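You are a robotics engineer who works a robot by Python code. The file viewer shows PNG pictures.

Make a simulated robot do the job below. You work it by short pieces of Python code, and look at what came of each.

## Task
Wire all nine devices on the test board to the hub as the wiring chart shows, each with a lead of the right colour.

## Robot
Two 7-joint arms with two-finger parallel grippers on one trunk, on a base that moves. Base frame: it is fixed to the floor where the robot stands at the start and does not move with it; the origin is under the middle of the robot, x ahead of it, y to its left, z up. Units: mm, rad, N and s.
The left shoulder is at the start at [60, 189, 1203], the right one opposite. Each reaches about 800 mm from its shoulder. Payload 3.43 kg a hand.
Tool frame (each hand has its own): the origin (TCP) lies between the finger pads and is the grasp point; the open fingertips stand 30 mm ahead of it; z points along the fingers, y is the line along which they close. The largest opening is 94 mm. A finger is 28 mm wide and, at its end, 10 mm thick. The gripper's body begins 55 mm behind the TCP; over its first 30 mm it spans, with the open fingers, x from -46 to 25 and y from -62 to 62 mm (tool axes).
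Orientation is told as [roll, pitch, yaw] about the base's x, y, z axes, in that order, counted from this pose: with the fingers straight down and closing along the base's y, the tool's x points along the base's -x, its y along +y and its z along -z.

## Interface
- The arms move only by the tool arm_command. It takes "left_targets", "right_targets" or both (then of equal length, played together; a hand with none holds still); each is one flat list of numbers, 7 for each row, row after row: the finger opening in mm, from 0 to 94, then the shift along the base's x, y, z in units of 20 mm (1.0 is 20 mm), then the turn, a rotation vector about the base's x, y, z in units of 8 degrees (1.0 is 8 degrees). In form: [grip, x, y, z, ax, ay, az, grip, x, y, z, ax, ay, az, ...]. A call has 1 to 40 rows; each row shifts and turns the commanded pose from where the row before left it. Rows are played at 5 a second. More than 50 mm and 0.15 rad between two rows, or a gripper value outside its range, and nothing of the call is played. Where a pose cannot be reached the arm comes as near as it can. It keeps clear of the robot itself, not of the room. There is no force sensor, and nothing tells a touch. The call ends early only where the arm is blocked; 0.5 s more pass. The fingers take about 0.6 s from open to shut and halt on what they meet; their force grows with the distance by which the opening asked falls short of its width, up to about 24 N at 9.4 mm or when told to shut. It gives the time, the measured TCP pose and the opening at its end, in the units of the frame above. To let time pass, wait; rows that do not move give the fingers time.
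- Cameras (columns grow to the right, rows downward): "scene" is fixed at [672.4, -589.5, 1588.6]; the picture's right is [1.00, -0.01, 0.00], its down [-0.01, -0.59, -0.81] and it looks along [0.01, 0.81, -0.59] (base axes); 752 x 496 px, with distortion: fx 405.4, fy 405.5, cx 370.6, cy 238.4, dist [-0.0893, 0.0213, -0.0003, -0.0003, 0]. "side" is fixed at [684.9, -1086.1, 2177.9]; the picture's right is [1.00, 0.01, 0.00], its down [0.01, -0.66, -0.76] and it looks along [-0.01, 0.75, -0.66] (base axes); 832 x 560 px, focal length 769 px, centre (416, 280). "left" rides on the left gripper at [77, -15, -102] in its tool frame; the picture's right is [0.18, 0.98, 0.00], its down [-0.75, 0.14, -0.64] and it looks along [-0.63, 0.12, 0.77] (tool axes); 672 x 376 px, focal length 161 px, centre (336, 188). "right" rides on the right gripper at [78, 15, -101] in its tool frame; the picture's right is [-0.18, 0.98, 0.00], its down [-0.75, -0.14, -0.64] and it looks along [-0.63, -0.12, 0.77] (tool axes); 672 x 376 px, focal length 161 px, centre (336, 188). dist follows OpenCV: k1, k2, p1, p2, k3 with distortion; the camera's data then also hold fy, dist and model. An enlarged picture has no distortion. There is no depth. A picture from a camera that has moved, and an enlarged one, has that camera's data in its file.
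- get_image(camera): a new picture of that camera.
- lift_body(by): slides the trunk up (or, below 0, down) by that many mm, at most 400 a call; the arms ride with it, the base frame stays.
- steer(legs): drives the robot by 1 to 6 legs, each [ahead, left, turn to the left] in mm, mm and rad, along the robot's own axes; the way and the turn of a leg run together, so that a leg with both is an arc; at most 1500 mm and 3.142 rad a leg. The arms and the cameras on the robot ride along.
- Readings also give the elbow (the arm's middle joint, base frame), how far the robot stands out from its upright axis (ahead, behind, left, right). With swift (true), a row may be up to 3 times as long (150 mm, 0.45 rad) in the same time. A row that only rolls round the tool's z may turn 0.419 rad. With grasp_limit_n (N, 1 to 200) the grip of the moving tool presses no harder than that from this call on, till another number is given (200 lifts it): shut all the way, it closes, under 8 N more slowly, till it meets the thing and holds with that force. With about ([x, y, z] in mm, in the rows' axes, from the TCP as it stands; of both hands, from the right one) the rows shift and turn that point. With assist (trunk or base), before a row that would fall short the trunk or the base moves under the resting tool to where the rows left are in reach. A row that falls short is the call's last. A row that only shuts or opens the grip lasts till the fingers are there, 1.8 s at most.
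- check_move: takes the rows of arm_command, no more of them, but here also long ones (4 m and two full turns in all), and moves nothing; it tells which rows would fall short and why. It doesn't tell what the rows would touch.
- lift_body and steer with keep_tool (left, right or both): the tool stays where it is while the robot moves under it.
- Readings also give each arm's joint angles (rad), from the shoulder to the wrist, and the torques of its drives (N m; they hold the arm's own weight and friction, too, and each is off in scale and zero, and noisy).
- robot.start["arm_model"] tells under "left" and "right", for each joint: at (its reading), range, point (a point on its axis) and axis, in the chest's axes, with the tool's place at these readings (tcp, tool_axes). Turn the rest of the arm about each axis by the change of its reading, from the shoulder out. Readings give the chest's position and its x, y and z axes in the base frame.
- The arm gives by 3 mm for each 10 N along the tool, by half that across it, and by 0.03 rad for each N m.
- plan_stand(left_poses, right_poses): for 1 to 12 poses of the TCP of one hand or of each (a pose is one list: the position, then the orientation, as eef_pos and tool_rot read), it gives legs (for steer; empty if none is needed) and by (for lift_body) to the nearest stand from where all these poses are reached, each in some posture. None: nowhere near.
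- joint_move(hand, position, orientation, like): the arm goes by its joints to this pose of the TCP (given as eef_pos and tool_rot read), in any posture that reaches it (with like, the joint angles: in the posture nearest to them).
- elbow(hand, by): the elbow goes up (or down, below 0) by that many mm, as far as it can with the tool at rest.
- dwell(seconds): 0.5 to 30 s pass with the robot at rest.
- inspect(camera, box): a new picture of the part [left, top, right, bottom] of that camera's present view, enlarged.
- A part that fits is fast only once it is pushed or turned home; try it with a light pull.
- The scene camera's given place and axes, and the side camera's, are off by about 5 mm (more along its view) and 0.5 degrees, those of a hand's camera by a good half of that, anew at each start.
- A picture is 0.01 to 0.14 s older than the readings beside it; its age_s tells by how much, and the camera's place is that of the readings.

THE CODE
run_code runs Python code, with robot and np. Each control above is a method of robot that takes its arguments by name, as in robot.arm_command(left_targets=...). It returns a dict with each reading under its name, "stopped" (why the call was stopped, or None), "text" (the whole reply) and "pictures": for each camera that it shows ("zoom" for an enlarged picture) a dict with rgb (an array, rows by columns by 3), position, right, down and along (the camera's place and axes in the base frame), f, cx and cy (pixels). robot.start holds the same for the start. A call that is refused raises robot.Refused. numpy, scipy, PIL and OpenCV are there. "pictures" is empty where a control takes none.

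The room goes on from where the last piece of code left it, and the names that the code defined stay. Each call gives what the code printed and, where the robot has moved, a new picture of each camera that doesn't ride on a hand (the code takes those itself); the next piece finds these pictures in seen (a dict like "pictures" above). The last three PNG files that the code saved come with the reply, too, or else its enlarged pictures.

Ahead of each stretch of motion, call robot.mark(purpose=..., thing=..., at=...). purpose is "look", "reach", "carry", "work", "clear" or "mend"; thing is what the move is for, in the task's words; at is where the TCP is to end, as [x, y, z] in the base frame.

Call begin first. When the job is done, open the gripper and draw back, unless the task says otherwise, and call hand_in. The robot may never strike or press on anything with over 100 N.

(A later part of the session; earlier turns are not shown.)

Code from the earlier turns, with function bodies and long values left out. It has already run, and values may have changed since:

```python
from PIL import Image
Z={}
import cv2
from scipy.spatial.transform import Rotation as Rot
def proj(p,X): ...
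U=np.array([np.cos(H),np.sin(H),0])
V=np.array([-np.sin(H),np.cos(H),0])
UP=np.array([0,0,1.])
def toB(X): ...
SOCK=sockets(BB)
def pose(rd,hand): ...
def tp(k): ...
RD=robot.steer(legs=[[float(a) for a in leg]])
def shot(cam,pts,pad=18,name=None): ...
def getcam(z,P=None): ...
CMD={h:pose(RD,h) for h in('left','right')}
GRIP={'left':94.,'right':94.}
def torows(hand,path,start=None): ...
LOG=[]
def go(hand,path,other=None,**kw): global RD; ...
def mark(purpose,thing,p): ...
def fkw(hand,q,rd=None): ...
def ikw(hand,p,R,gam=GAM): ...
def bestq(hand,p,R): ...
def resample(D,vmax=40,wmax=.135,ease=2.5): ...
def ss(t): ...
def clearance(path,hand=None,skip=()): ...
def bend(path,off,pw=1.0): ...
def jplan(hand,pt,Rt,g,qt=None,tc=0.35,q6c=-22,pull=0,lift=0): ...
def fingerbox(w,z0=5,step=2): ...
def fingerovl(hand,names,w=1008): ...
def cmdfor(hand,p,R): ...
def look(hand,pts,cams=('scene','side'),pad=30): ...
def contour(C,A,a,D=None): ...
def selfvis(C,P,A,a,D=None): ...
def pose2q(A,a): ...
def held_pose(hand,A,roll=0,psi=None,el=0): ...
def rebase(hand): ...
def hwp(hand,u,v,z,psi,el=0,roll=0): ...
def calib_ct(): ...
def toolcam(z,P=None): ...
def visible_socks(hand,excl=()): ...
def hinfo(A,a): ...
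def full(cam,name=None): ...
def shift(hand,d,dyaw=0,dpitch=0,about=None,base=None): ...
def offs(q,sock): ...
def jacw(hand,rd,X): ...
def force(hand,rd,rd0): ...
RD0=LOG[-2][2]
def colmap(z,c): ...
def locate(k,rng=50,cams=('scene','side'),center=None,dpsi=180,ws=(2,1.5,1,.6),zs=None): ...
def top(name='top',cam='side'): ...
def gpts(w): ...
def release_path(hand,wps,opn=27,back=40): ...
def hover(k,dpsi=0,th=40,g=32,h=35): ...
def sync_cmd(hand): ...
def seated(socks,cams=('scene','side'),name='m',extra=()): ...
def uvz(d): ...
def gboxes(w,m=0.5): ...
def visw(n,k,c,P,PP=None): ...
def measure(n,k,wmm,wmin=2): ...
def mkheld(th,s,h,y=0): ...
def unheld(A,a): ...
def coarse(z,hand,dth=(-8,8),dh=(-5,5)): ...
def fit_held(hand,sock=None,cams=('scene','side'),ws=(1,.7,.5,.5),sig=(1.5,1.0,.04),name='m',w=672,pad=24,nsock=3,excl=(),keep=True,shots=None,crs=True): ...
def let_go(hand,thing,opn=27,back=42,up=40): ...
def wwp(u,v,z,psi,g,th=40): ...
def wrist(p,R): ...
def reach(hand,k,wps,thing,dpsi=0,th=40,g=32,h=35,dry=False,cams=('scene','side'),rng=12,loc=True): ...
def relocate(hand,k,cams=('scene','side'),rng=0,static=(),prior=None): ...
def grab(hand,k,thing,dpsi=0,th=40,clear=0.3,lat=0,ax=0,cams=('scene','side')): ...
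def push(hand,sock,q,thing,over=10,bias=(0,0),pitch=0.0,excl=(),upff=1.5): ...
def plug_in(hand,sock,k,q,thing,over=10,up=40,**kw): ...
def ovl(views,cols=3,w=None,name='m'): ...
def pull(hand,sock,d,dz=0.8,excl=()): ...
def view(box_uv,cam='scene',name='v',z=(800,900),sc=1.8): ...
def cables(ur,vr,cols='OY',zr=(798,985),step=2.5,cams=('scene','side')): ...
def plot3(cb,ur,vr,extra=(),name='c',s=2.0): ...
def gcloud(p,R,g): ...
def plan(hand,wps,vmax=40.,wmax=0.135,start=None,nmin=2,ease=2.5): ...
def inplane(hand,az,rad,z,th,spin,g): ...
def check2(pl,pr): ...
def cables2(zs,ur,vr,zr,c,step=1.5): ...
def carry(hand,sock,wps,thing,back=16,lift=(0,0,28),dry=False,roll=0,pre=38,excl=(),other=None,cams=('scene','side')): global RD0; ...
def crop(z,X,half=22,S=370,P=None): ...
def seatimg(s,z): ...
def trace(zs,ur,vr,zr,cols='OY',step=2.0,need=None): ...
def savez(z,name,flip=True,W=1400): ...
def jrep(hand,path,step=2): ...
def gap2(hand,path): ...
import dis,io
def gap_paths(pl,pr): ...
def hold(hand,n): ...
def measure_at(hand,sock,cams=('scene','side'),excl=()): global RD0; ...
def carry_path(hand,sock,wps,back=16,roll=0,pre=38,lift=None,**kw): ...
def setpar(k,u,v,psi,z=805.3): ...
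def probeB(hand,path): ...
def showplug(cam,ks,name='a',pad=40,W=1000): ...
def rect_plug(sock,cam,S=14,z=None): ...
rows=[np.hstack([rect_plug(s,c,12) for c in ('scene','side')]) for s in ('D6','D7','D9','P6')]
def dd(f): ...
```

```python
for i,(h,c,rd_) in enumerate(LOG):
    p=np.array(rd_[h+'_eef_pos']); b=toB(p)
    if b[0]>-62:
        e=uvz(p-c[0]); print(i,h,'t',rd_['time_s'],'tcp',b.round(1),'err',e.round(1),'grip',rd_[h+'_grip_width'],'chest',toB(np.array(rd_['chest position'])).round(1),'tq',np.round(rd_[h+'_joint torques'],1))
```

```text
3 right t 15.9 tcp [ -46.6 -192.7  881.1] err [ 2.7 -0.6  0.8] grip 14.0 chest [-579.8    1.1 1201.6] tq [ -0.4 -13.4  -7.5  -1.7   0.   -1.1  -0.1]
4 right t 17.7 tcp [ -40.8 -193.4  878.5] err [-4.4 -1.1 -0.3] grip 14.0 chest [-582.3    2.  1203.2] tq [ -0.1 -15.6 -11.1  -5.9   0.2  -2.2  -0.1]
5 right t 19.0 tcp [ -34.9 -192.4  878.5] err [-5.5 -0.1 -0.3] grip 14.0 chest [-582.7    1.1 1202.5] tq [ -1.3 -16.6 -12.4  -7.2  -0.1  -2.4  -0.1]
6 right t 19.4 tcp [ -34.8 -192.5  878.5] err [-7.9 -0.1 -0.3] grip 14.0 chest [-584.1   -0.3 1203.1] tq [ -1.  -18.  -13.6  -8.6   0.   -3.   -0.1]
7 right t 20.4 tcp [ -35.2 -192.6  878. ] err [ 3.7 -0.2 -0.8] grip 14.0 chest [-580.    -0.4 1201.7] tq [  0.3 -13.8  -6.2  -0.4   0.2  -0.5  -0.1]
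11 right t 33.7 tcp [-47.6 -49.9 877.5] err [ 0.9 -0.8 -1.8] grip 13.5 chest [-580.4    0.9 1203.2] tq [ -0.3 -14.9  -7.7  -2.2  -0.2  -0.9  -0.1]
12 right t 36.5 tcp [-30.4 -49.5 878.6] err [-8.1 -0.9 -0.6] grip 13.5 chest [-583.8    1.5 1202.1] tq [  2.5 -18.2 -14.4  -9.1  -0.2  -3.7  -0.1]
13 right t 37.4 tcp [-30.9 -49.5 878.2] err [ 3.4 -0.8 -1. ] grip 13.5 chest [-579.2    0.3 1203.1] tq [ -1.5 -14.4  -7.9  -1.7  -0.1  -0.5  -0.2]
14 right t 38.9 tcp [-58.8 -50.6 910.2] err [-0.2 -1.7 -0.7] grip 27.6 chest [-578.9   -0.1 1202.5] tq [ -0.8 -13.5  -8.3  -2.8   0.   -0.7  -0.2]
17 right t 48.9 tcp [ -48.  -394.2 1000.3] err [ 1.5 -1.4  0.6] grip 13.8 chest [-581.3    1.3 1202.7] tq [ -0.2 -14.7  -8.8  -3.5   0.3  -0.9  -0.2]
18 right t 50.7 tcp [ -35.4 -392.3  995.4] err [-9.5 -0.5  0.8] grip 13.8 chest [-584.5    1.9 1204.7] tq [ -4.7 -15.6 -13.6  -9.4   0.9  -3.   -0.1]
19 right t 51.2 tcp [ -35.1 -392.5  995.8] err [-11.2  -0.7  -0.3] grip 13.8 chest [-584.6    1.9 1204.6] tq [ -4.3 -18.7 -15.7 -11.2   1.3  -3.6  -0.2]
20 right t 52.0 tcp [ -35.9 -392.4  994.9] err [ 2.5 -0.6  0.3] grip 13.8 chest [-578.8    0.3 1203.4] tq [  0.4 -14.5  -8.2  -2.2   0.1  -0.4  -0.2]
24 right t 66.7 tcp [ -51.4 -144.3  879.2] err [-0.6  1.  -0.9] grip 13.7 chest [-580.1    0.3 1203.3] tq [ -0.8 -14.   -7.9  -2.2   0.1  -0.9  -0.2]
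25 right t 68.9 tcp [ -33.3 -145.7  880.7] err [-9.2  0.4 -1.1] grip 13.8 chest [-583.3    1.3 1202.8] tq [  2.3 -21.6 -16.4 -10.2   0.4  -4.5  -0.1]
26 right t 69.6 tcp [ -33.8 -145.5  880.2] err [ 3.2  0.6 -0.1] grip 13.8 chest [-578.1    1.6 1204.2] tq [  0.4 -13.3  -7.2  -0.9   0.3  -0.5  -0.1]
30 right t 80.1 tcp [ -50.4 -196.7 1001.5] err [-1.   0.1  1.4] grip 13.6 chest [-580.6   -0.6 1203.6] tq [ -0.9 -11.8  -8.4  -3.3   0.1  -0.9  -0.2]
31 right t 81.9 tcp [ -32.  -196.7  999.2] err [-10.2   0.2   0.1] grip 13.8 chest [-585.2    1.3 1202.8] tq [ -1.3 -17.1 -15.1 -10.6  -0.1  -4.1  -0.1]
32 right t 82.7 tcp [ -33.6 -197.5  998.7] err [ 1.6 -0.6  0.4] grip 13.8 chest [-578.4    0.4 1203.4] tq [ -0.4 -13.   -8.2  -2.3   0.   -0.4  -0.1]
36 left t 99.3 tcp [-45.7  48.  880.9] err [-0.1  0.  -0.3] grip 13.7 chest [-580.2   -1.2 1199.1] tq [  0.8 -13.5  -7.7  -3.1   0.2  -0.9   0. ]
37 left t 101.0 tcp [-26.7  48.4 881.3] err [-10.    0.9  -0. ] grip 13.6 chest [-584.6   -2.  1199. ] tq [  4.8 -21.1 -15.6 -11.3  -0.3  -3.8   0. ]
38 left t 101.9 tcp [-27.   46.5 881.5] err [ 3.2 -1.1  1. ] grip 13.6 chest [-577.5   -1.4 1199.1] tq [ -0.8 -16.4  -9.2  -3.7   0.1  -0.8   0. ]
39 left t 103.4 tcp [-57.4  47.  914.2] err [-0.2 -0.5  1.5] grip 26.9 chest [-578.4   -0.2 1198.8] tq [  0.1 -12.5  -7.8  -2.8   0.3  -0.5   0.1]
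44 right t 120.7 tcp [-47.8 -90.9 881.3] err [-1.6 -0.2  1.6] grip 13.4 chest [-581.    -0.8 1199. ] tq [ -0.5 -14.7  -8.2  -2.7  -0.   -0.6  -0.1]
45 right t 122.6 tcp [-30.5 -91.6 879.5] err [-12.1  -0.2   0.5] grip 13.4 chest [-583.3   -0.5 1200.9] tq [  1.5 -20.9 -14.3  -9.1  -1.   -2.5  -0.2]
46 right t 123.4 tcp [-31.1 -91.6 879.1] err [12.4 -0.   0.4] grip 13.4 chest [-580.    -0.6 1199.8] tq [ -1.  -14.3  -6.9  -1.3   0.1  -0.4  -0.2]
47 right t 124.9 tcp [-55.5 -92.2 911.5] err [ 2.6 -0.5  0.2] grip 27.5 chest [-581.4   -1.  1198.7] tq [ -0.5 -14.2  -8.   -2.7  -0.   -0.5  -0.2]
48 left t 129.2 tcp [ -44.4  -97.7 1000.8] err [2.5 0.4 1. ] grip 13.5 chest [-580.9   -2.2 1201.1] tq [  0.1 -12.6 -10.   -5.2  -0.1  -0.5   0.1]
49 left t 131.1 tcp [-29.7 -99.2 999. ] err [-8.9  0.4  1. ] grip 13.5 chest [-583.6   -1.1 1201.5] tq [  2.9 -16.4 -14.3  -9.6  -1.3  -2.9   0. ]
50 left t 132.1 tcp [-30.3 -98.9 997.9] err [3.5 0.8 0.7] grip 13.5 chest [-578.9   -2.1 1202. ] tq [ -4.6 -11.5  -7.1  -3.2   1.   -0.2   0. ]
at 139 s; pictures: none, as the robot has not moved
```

```python
def go(hand,path,other=None,**kw):
    global RD
    oh='left' if hand=='right' else 'right'
    path=list(path)
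    if other:
        n=max(len(path),len(other)); path=path+[path[-1]]*(n-len(path)); other=list(other)+[other[-1]]*(n-len(other))
    for i in range(0,len(path),40):
        a={hand+'_targets':torows(hand,path[i:i+40])}
        if other: a[oh+'_targets']=torows(oh,other[i:i+40])
        RD=robot.arm_command(**a,**kw)
        for h,pp in ((hand,path),(oh,other)):
            if not pp: continue
            last=pp[i:i+40][-1]; CMD[h]=last[:2]; GRIP[h]=last[2]
            p,R=pose(RD,h); e=p-CMD[h][0]; er=Rot.from_matrix(R@CMD[h][1].T).as_rotvec()
            LOG.append((h,CMD[h],RD))
            print('%s %d rows t=%.1f at %s err %s rot %s grip %.1f q %s chest %.0f'%(h,len(pp[i:i+40]),RD['time_s'],toB(p).round(1),uvz(e).round(1),np.degrees(er).round(1),RD[h+'_grip_width'],np.degrees(RD[h+'_joint angles']).round(),RD['chest position'][2]))
        extra=[l for l in RD['text'].split('\n') if not any(l.startswith(s) for s in ('time_s','left_','right_','trunk travel','robot x','stands out','chest','left joints allow','right joints allow')) and l.strip()]
        if extra: print('EXTRA',extra)
        if RD['stopped']:
            print('STOPPED',RD['stopped'])
            for h in ((hand,oh) if other else (hand,)): CMD[h]=pose(RD,h)
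            return False
    return True
CMD['right']=(CMD['right'][0]+(-3.4)*U+(-1.4)*V,CMD['right'][1])
ok=grab('right','B3b','black lead plug for the stop eye',th=36,clear=2.2,cams=())
print(ok)
relocate('left','Y1b',cams=())
```

```text
right 5 rows t=140.4 at [-357.2   94.9  832. ] err [ 4.2 -0.3 -0. ] rot [-0.1 -0.  -0.1] grip 13.8 q [ -44.   66.   15.   89. -140.  -44.   12.] chest 1202
coarse 5.49 theta 36.7 h 3.12
fit: r466/H44:42,0.5
held: theta 36.9 s_tip -18.9 h_tip 3.0 y 0.4 yaw 0.3 | was theta 36.7 s_tip -18.6 h_tip 3.1 y 0.0 yaw 0.0 | sd [0.9  0.78 0.82] [0.4 0.6] cam [ 0.4 -0.9 -0.3] [0.5 0.2 0. ] tool-read [-0.3  0.6  0.8]
True
fit: l467/Y1b_367:68,0.2
 -> Y1b [-104.7  277.5  805.2] [-32.6  -0.5] vs before [-0.2 -0.9 -0.1] cam [ 0.  -0.1  0.6] track [-1.3  0.2  0.9]
at 140 s; pictures: scene, side, g.png, m.png
```

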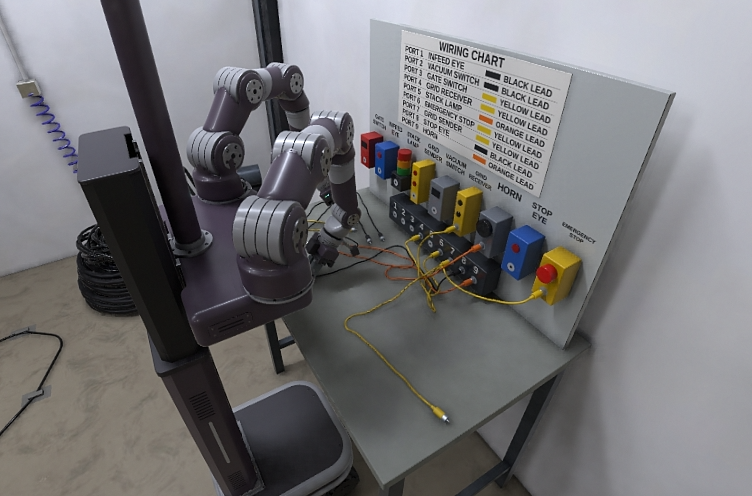

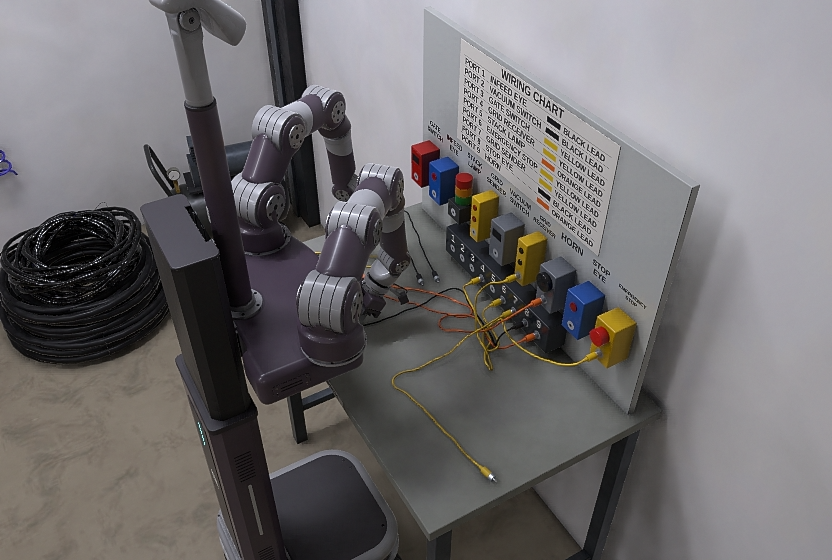

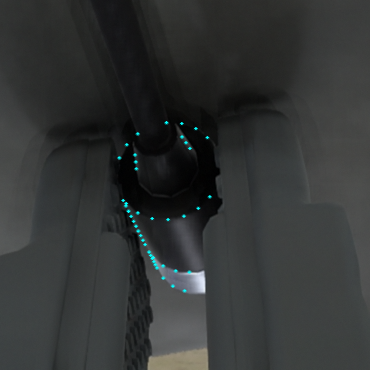

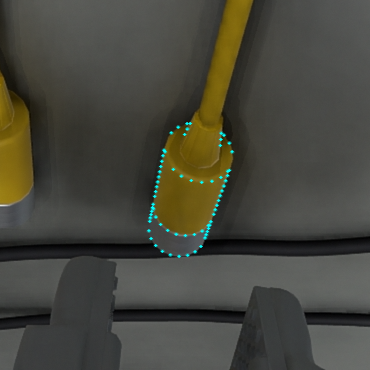

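```python
CMD['right']=(CMD['right'][0]+3.6*U+0.6*V,CMD['right'][1])
ok=grab('left','Y1b','yellow lead plug for the gate switch',th=34,clear=2.0,cams=())
print(ok)
```

```text
left 5 rows t=142.0 at [-131.   296.6  833. ] err [-0.5  1.9  1.4] rot [-0.1  0.2  0. ] grip 13.4 q [ 30.  47.  45.  82. -71. -31.  11.] chest 1202
coarse 5.85 theta 33.1 h 2.43
fit: l469/H45:33,0.5
held: theta 33.6 s_tip -16.3 h_tip 2.5 y 0.2 yaw 0.5 | was theta 34.1 s_tip -16.2 h_tip 2.9 y -0.0 yaw 0.0 | sd [0.9  0.76 0.8 ] [0.4 0.6] cam [ 0.6 -0.4  0.9] [0.2 0.3 0. ] tool-read [-0.9 -0.2  0.7]
True
at 142 s; pictures: scene, side, g.png
```

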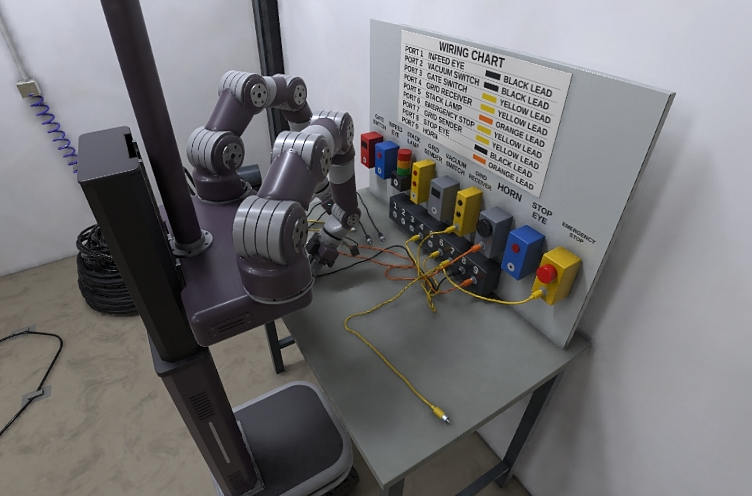

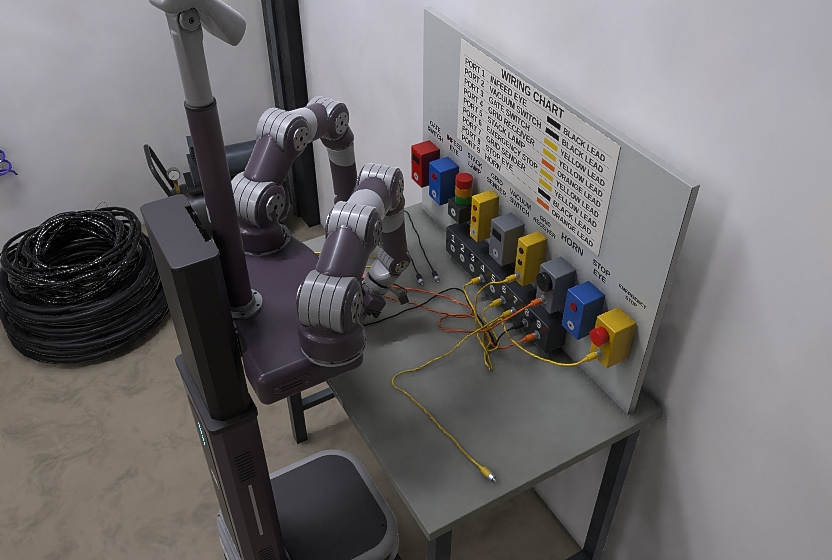

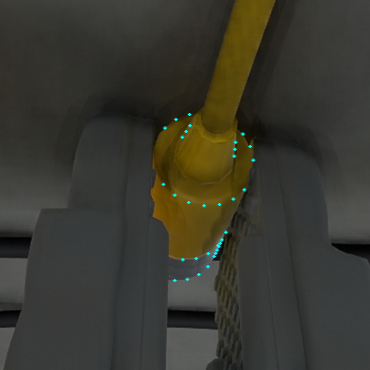

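```python
pr_=carry_path('right','D8',[hwp('right',-368,55,885,150),hwp('right',-300,-55,940,106),hwp('right',-210,-180,972,56),hwp('right',-115,-272,976,16)],lift=(0,0,28))
pl_=carry_path('left','D1',[hwp('left',-108,325,905,-22),hwp('left',-80,378,962,-6)],lift=(0,0,28),vmax=30)
print(len(pl_),len(pr_)); jrep('right',pr_); jrep('left',pl_); print(min(gap_paths(pl_,pr_))); print(clearance(pr_[1:],'right')); print(clearance(pl_[1:],'left'))
print(check2(pl_+[(*held_pose('left',SOCK['D1']+10*U,0),0)],pr_+[(*held_pose('right',SOCK['D8']+10*U,0),0)]))
```

```text
12 27
0 tcp [-358.   96.  840.] wr [-238.   84. 1006.] cam [-238.   69.  877.] [ -44.   63.   19.   86. -140.  -45.   13.]
2 tcp [-352.   79.  887.] wr [-233.   52. 1052.] cam [-235.   37.  923.] [ -40.   57.   12.  101. -136.  -43.   11.]
4 tcp [-338.   42.  909.] wr [-229.  -16. 1073.] cam [-237.  -29.  944.] [ -31.   47.   21.  106. -127.  -40.    8.]
6 tcp [-323.   -0.  932.] wr [-234.  -85. 1096.] cam [-244.  -95.  967.] [ -20.   31.   38.  105. -123.  -40.    8.]
8 tcp [-307.  -46.  951.] wr [-243. -151. 1115.] cam [-256. -159.  987.] [  -8.   22.   45.  107. -120.  -40.    8.]
10 tcp [-290.  -89.  967.] wr [-256. -208. 1131.] cam [-270. -212. 1002.] [   4.   17.   46.  111. -117.  -39.    9.]
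12 tcp [-273. -129.  980.] wr [-272. -252. 1144.] cam [-287. -252. 1015.] [  14.   15.   44.  115. -112.  -39.    9.]
14 tcp [-257. -167.  991.] wr [-287. -286. 1155.] cam [-302. -282. 1026.] [  23.   11.   45.  116. -108.  -39.   13.]
16 tcp [-237. -201.  998.] wr [-298. -308. 1162.] cam [-311. -300. 1033.] [ 28.  12.  41. 119. -99. -38.  13.]
18 tcp [-214. -233. 1001.] wr [-301. -320. 1165.] cam [-311. -309. 1036.] [ 31.  10.  44. 116. -89. -36.  17.]
20 tcp [-186. -263. 1002.] wr [-293. -324. 1166.] cam [-300. -310. 1038.] [ 31.  14.  39. 118. -74. -33.  16.]
22 tcp [-147. -284. 1003.] wr [-266. -314. 1167.] cam [-269. -300. 1038.] [ 26.  13.  41. 111. -58. -28.  20.]
24 tcp [ -84. -294. 1000.] wr [-207. -294. 1164.] cam [-207. -279. 1035.] [ 19.  24.  31. 107. -33. -21.  17.]
26 tcp [ -53. -294.  999.] wr [-176. -294. 1163.] cam [-176. -279. 1034.] [ 17.  29.  28. 102. -36. -17.  22.]
26 tcp [ -53. -294.  999.] wr [-176. -294. 1163.] cam [-176. -279. 1034.] [ 17.  29.  28. 102. -36. -17.  22.]
0 tcp [-130.  295.  837.] wr [-227.  356. 1007.] cam [-240.  347.  879.] [ 29.  48.  42.  84. -71. -31.  10.]
2 tcp [-132.  300.  879.] wr [-229.  359. 1050.] cam [-243.  350.  921.] [ 30.  41.  40.  91. -73. -31.  14.]
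4 tcp [-138.  331.  923.] wr [-242.  377. 1094.] cam [-254.  367.  965.] [ 34.  33.  39.  96. -76. -29.  21.]
6 tcp [-130.  362.  966.] wr [-240.  390. 1137.] cam [-251.  377. 1008.] [ 35.  27.  37.  99. -79. -26.  33.]
8 tcp [-97. 388. 996.] wr [-210.  394. 1167.] cam [-218.  379. 1038.] [ 33.  25.  34.  94. -83. -19.  52.]
10 tcp [ -54.  392. 1000.] wr [-168.  393. 1170.] cam [-175.  378. 1042.] [ 30.  30.  33.  85. -97. -16.  71.]
11 tcp [-49. 392. 999.] wr [-162.  393. 1170.] cam [-170.  378. 1042.] [  29.   28.   38.   80. -103.  -17.   78.]
146
finger-dev8 21@25; finger-table 33@0; body-dev8 51@25; finger-dev9 52@25; finger-dev7 53@25; of 26
finger-dev1 17@10; finger-table 23@0; body-dev1 43@10; finger-dev2 51@10; body-dev2 58@10; of 11
every row is in reach
at 144 s; pictures: scene, side
```

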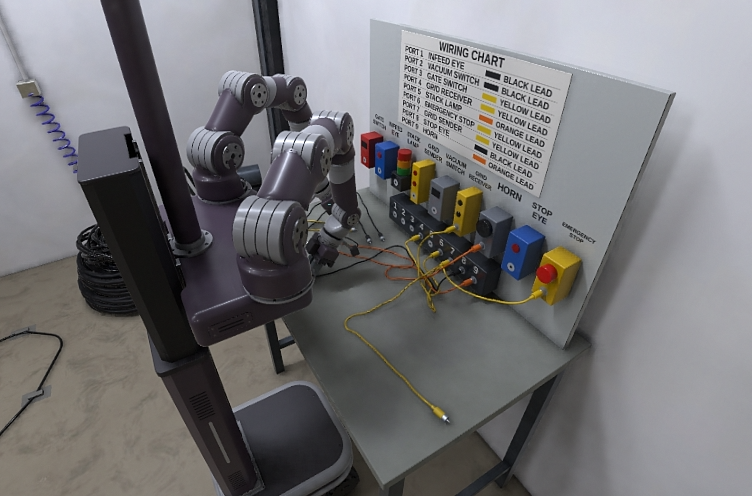

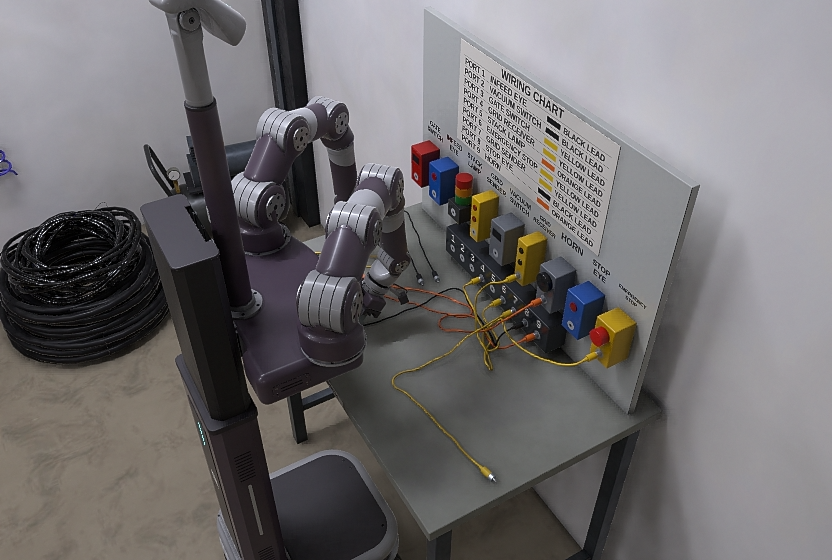

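```python
pl_=carry_path('left','D1',[hwp('left',-108,325,905,-22),hwp('left',-80,378,962,-6)],lift=(0,0,28),vmax=17)
mark('carry','black lead plug into the stop eye and yellow lead plug into the gate switch',held_pose('right',SOCK['D8'],0)[0])
go('right',pr_,other=pl_)
q=measure_at('right','D8'); full('right','a')
```

```text
right 27 rows t=149.7 at [ -52.2 -292.5  997.7] err [ 0.6  1.7 -1.2] rot [ 0.1  0.3 -0.2] grip 13.8 q [ 17.  29.  26. 103. -36. -17.  22.] chest 1201
left 27 rows t=149.7 at [-49.  390.4 999.4] err [-0.2 -1.5  0. ] rot [-0.1 -0.1 -0.2] grip 13.6 q [ 30.  40.  14.  97. -88. -16.  62.] chest 1201
coarse 5.30 theta 36.9 h 3.22
fit: r470/H46:39,0.8 s471/H46:7,0.8 d472/H46:4,1.3 r473/D5:45,0.4 r474/P5:59,0.5 r470/D8:10,0.5
held: theta 37.3 s_tip -19.1 h_tip 3.0 y 0.5 yaw 0.1 | was theta 36.9 s_tip -18.9 h_tip 3.0 y 0.4 yaw 0.3 | sd [0.46 0.34 0.39] [0.4 0.6] cam [ 1.2 -0.1 -0.2] [-0.3  1.1  1.5] tool-read [-0.3 -0.6  0.4]
collar from D8: u -15.7 v 1.24 z -1.16; yaw -0.1 pitch -0.8
track [ 0.3  1.1 -0.7]
at 153 s; pictures: scene, side, m.png, a.png
```

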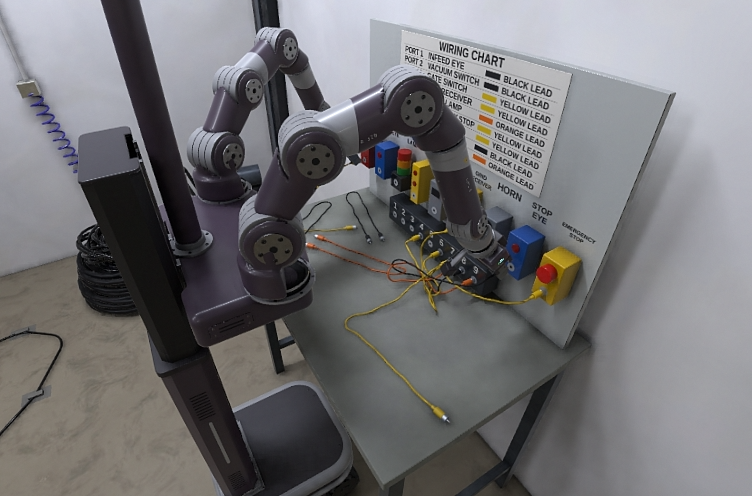

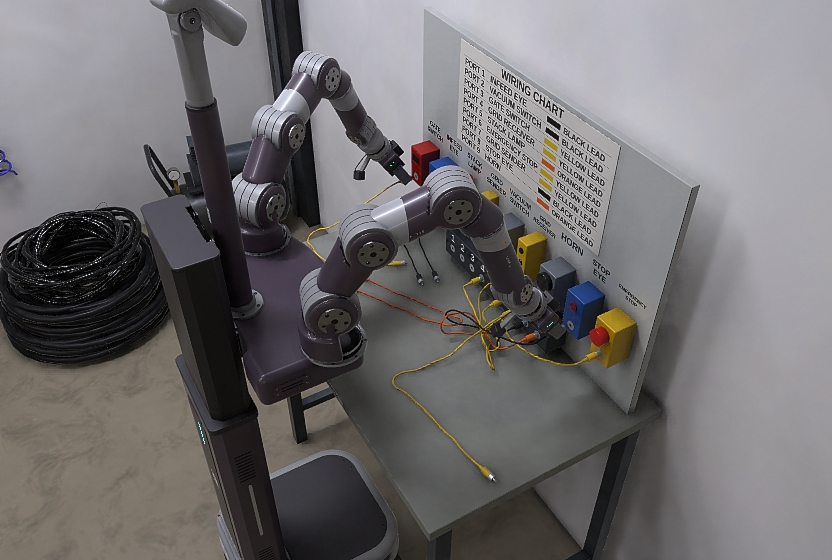

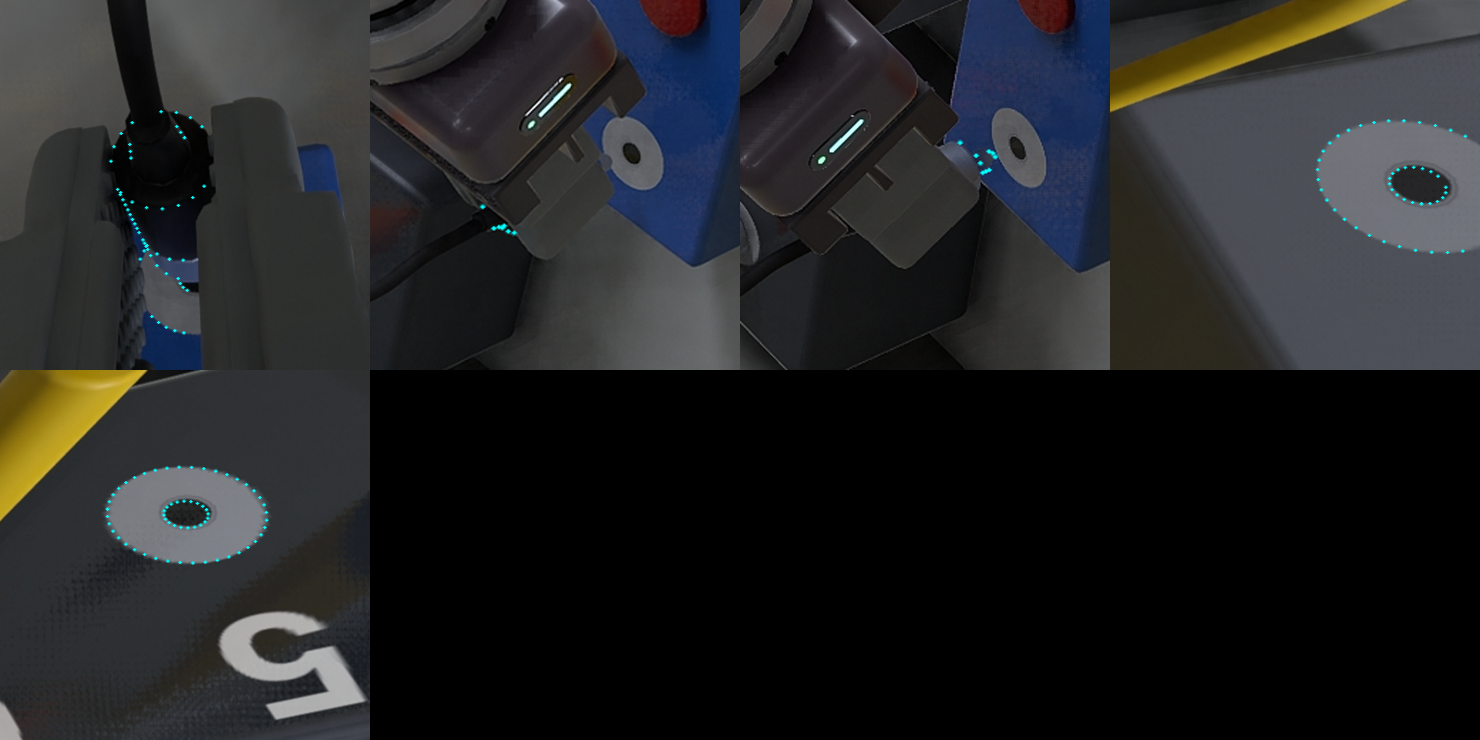

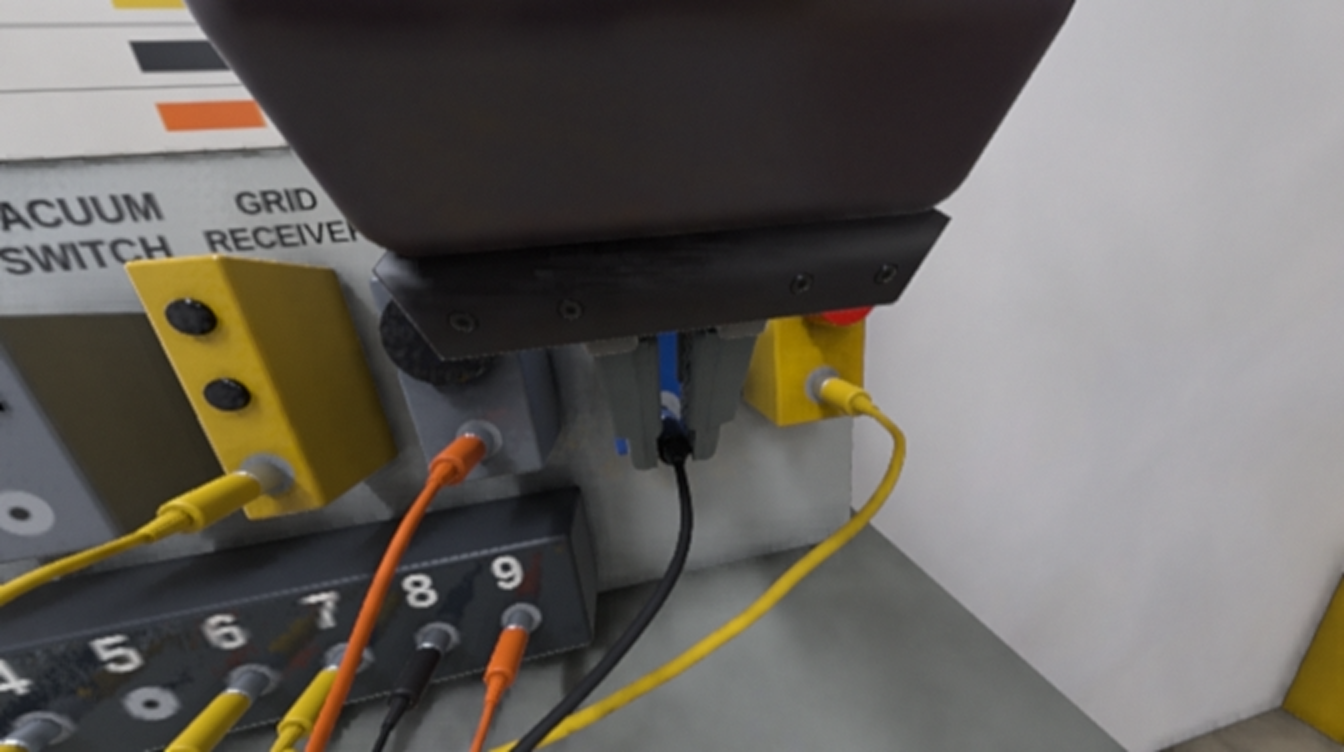

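```python
ok=plug_in('right','D8','B3b',q,'black lead plug',over=12.5,up=35)
print(ok)
seated(['D8','D9','D7'])
```

```text
right 8 rows t=154.7 at [ -36.  -293.6  998.6] err [-11.    1.9  -1.7] rot [-0.5  1.2  0.1] grip 13.1 q [ 16.  34.  22. 100. -42. -14.  28.] chest 1202
force [20.5 -3.  -1.8]
coarse 5.60 theta 37.3 h 3.30
fit: r475/H47:43,0.5 s476/H47:9,0.1 d477/H47:3,1.1
held: theta 37.2 s_tip -19.4 h_tip 3.3 y 0.2 yaw 0.0 | was theta 37.3 s_tip -19.1 h_tip 3.0 y 0.5 yaw 0.1 | sd [0.53 0.67 0.66] [0.4 0.7] cam [ 0.9 -0.2 -0.2] [0.1 0.5 0. ] tool-read [ 0.4 -1.   0.3]
collar from D8: u 1.4 v -0.53 z -0.70; yaw -0.3 pitch -0.8
right 3 rows t=156.2 at [ -38.5 -295.1  999.5] err [ 2.   0.4 -0. ] rot [ 0.1 -0.1  0. ] grip 13.2 q [ 17.  31.  26. 101. -37. -17.  23.] chest 1202
pull force [-7.8 -2.2  3. ] hand moved [-2.5 -1.5  0.9]
coarse 5.52 theta 38.2 h 3.53
fit: r478/H48:41,0.4
held: theta 37.9 s_tip -19.6 h_tip 3.5 y 0.2 yaw 0.1 | was theta 37.2 s_tip -19.4 h_tip 3.3 y 0.2 yaw 0.0 | sd [0.96 0.81 0.83] [0.4 0.7] cam [-0.6 -0.  -0.8] [ 0.  -0.3 -0. ] tool-read [ 0.9  0.5 -0.1]
collar from D8: u 0.3 v -0.35 z 0.32; yaw 0.0 pitch -0.1
CAME OUT?
False
fit: s479/S_D8:8,0.6 d480/S_D8:7,1.0
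D8 collar offset [-1. -0. -0.] yaw,pitch [ 0.4 -0. ]
fit: s481/S_D9:69,0.6 d482/S_D9:72,0.5
D9 collar offset [-1.   0.  -0.1] yaw,pitch [-0.8  0.9]
fit: s483/S_D7:0,-1.0 d484/S_D7:0,-1.0
D7 collar offset [0. 0. 0.] yaw,pitch [0. 0.]
at 156 s; pictures: scene, side, p.png, m.png
```

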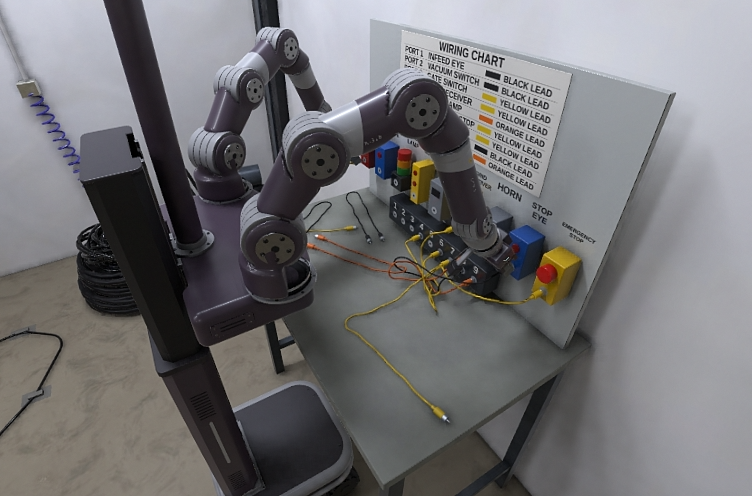

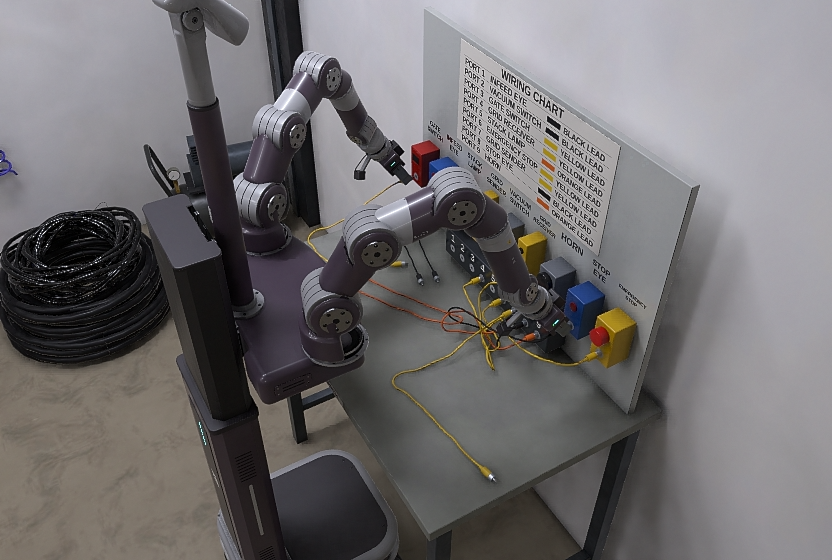

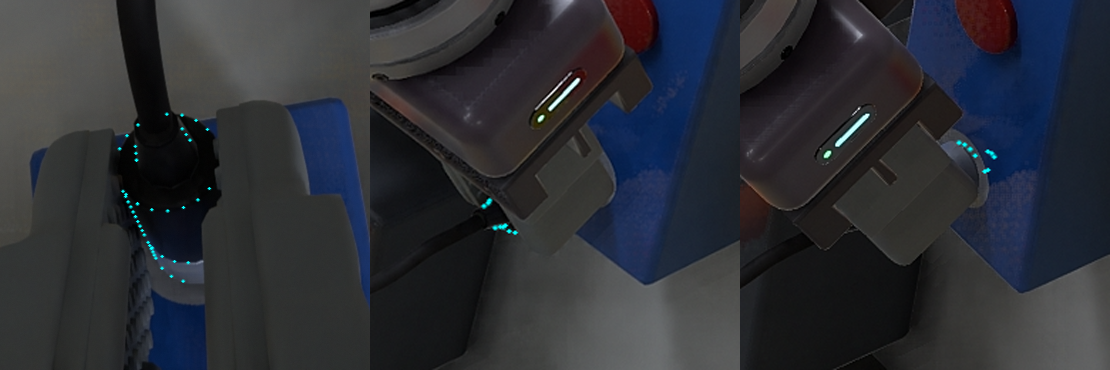

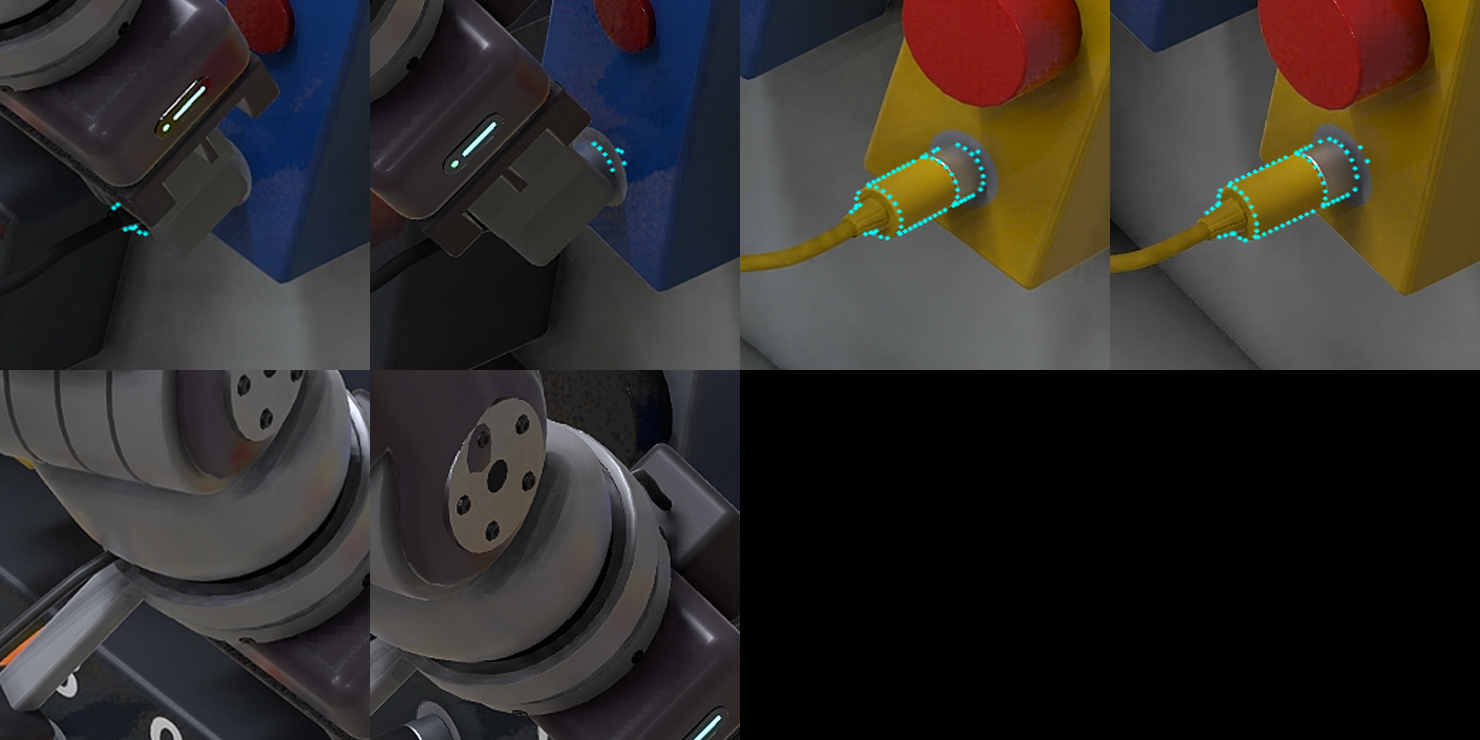

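```python
print([k for k in list(Z.keys())[-14:]])
rows=[np.hstack([rect_plug('D8',c,12,z=Z[n]) for c,n in pr]) for pr in ((('scene push','s476'),('side push','d477')),(('scene pull','s479'),('side pull','d480')))]
Image.fromarray(np.vstack(rows)).save('a.png')
for a,b in (('s476','s479'),('d477','d480')):
    A_=rect_plug('D8','',12,z=Z[a])[60:340,150:520].astype(np.float32).mean(2); B_=rect_plug('D8','',12,z=Z[b])[60:340,150:520].astype(np.float32).mean(2)
    print(cv2.phaseCorrelate(A_,B_,cv2.createHanningWindow(A_.shape[::-1],cv2.CV_32F)))
```

```text
['s471', 'd472', 'r473', 'r474', 'r475', 's476', 'd477', 'r478', 's479', 'd480', 's481', 'd482', 's483', 'd484']
((0.49584675712711146, -0.0005999623064667503), 0.7360407437924985)
((0.501876272039226, -0.006138795043568734), 0.6477418614140263)
at 156 s; pictures: a.png
```

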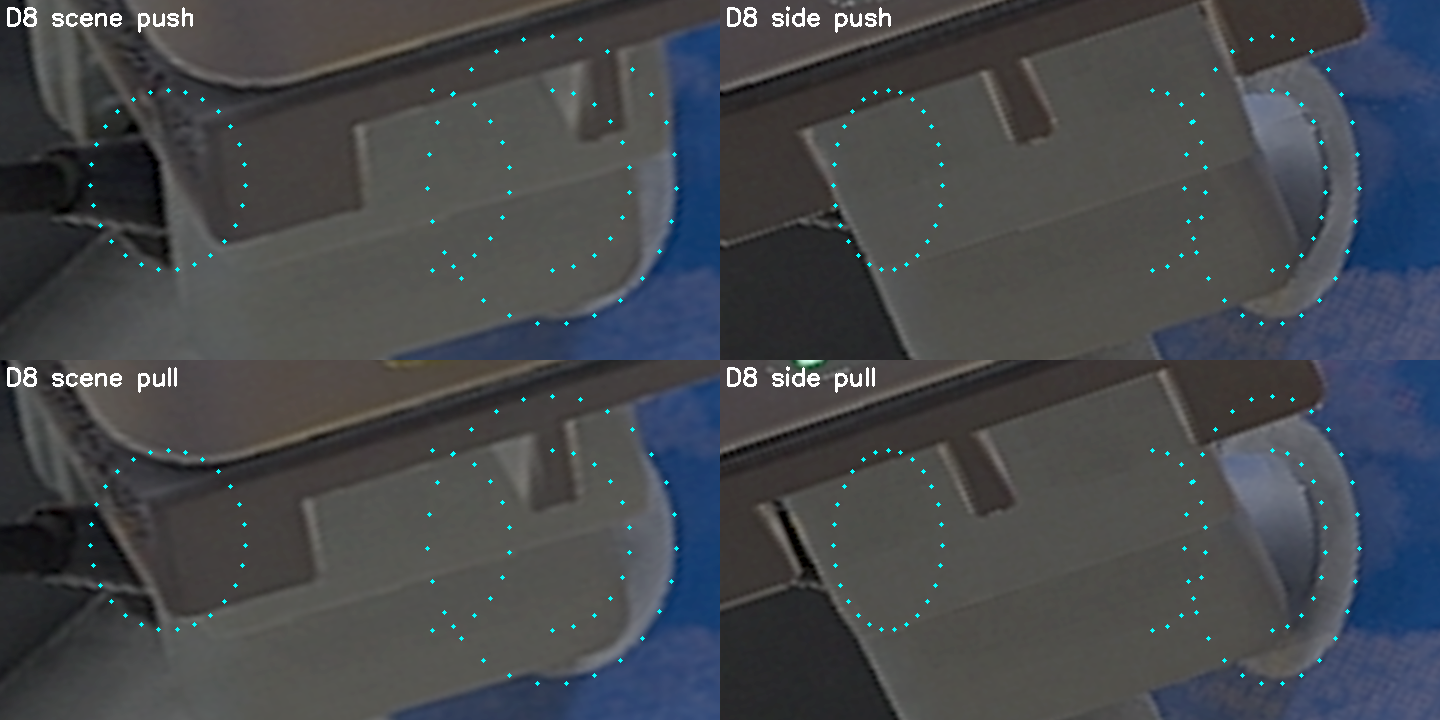

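```python
def seatshot(sock,tag):
    return np.hstack([rect_plug(sock,c,12) for c in ('scene','side')])
mark('work','light pull on the black lead plug in the stop eye',CMD['right'][0]-3.5*U)
go('right',[(*shift('right',-U*d),0) for d in (2,3.5)])
print(force('right',RD,RD0))
rows.append(seatshot('D8','pull2')); Image.fromarray(np.vstack(rows)).save('a.png')
```

```text
right 2 rows t=157.0 at [ -45.7 -295.7  999.5] err [-1.7 -0.2 -0. ] rot [0.1 0.1 0. ] grip 13.1 q [ 17.  30.  26. 102. -36. -17.  22.] chest 1202
[ 0.7 -2.3  0.3]
at 158 s; pictures: scene, side, a.png
```

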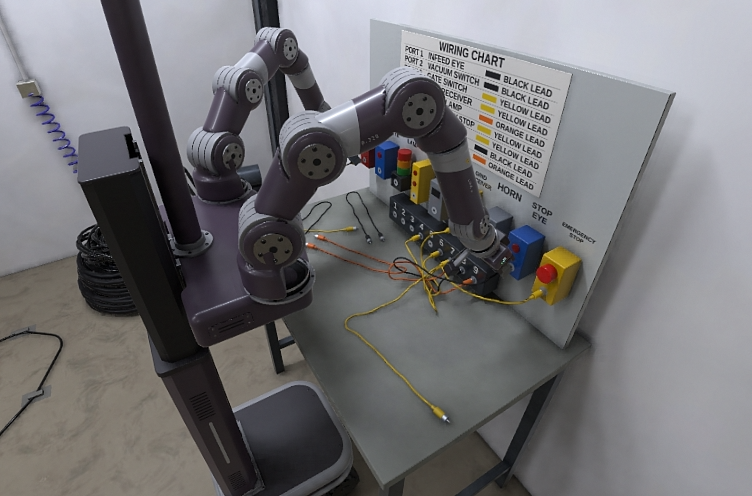

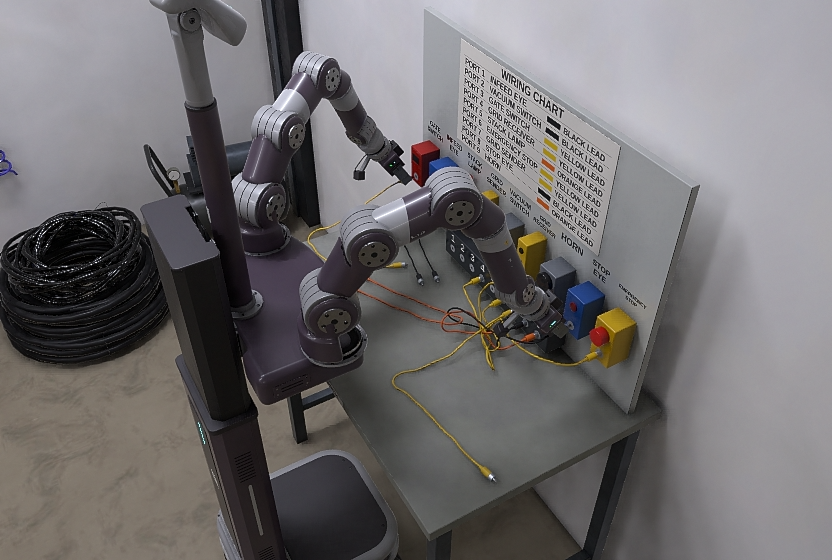

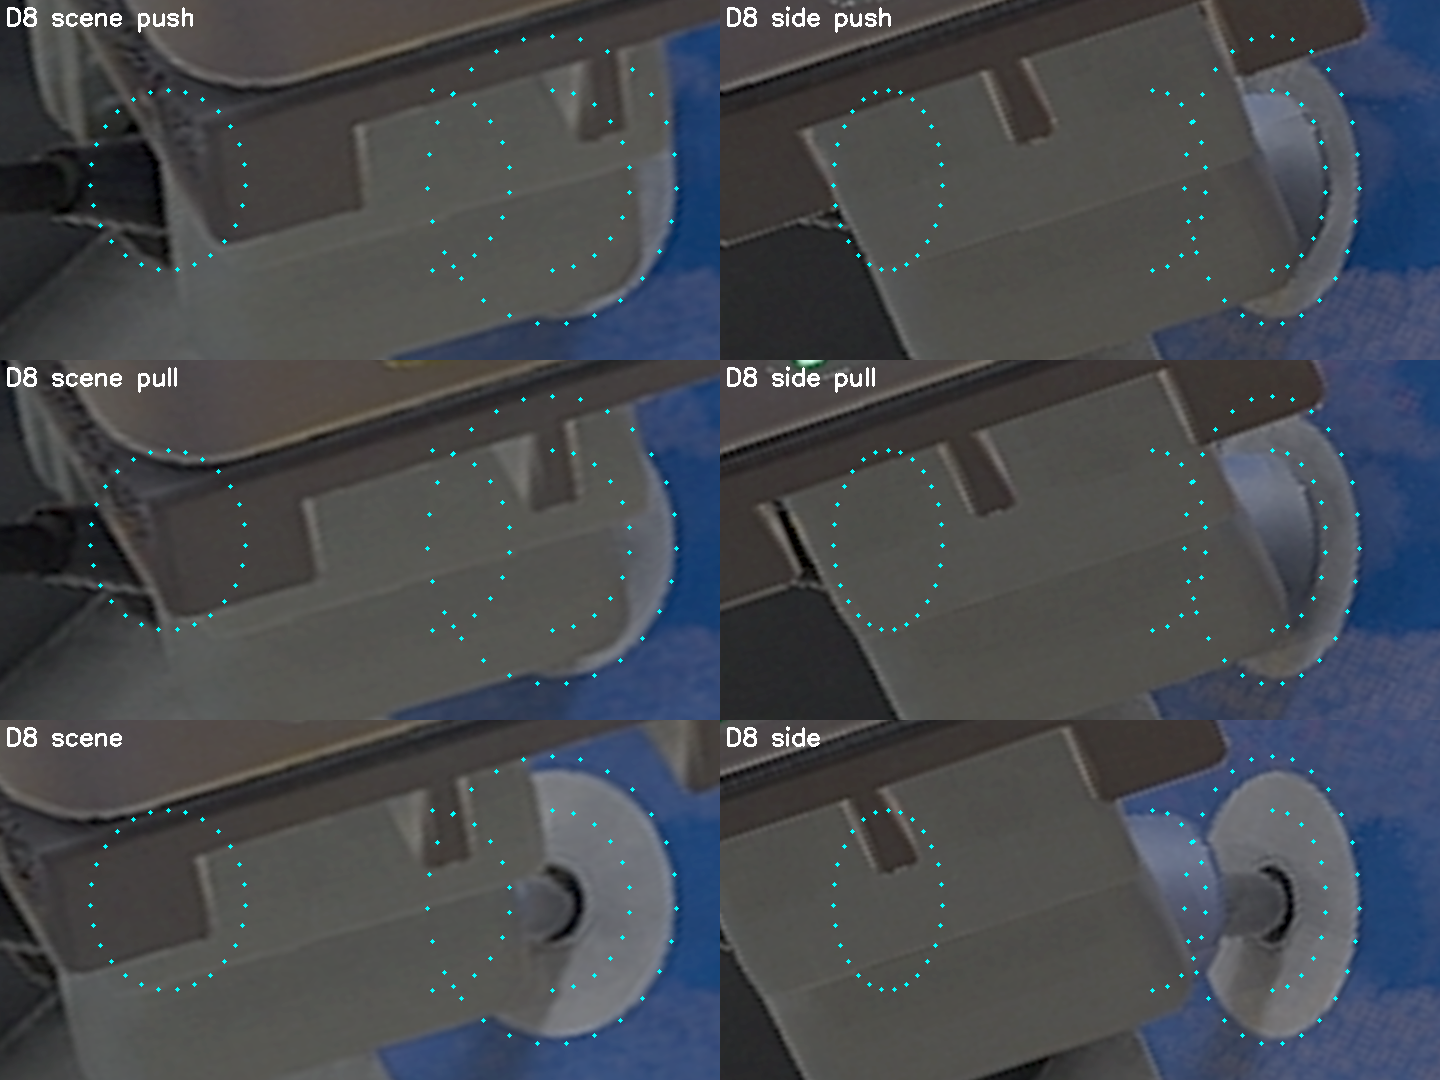

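```python
mark('mend','black lead plug for the stop eye: lift clear',CMD['right'][0]-9*U)
go('right',[(*shift('right',-U*d),0) for d in (5,9)])
q=measure_at('right','D8')
Image.fromarray(seatshot('D8','')).save('a.png')
```

```text
right 2 rows t=158.4 at [ -54.2 -296.   998.4] err [-1.2 -0.5 -1.1] rot [-0.1 -0.  -0.4] grip 13.6 q [ 17.  28.  28. 103. -35. -18.  20.] chest 1202
coarse 5.29 theta 39.9 h 3.47
fit: r487/H49:40,0.6 s488/H49:6,0.2 d489/H49:7,0.3 r490/D5:45,0.4 r491/P5:59,0.5 r487/D8:10,1.3
held: theta 39.6 s_tip -19.5 h_tip 3.4 y 0.4 yaw 0.2 | was theta 37.9 s_tip -19.6 h_tip 3.5 y 0.2 yaw 0.1 | sd [0.36 0.28 0.41] [0.4 0.6] cam [-0.3  0.6  0.3] [ 0.7 -0.2  1. ] tool-read [0.1 1.  0.4]
collar from D8: u -16.5 v -0.91 z -0.89; yaw -0.3 pitch -2.1
track [-1.1  0.5 -0.7]
at 162 s; pictures: scene, side, m.png, a.png
```

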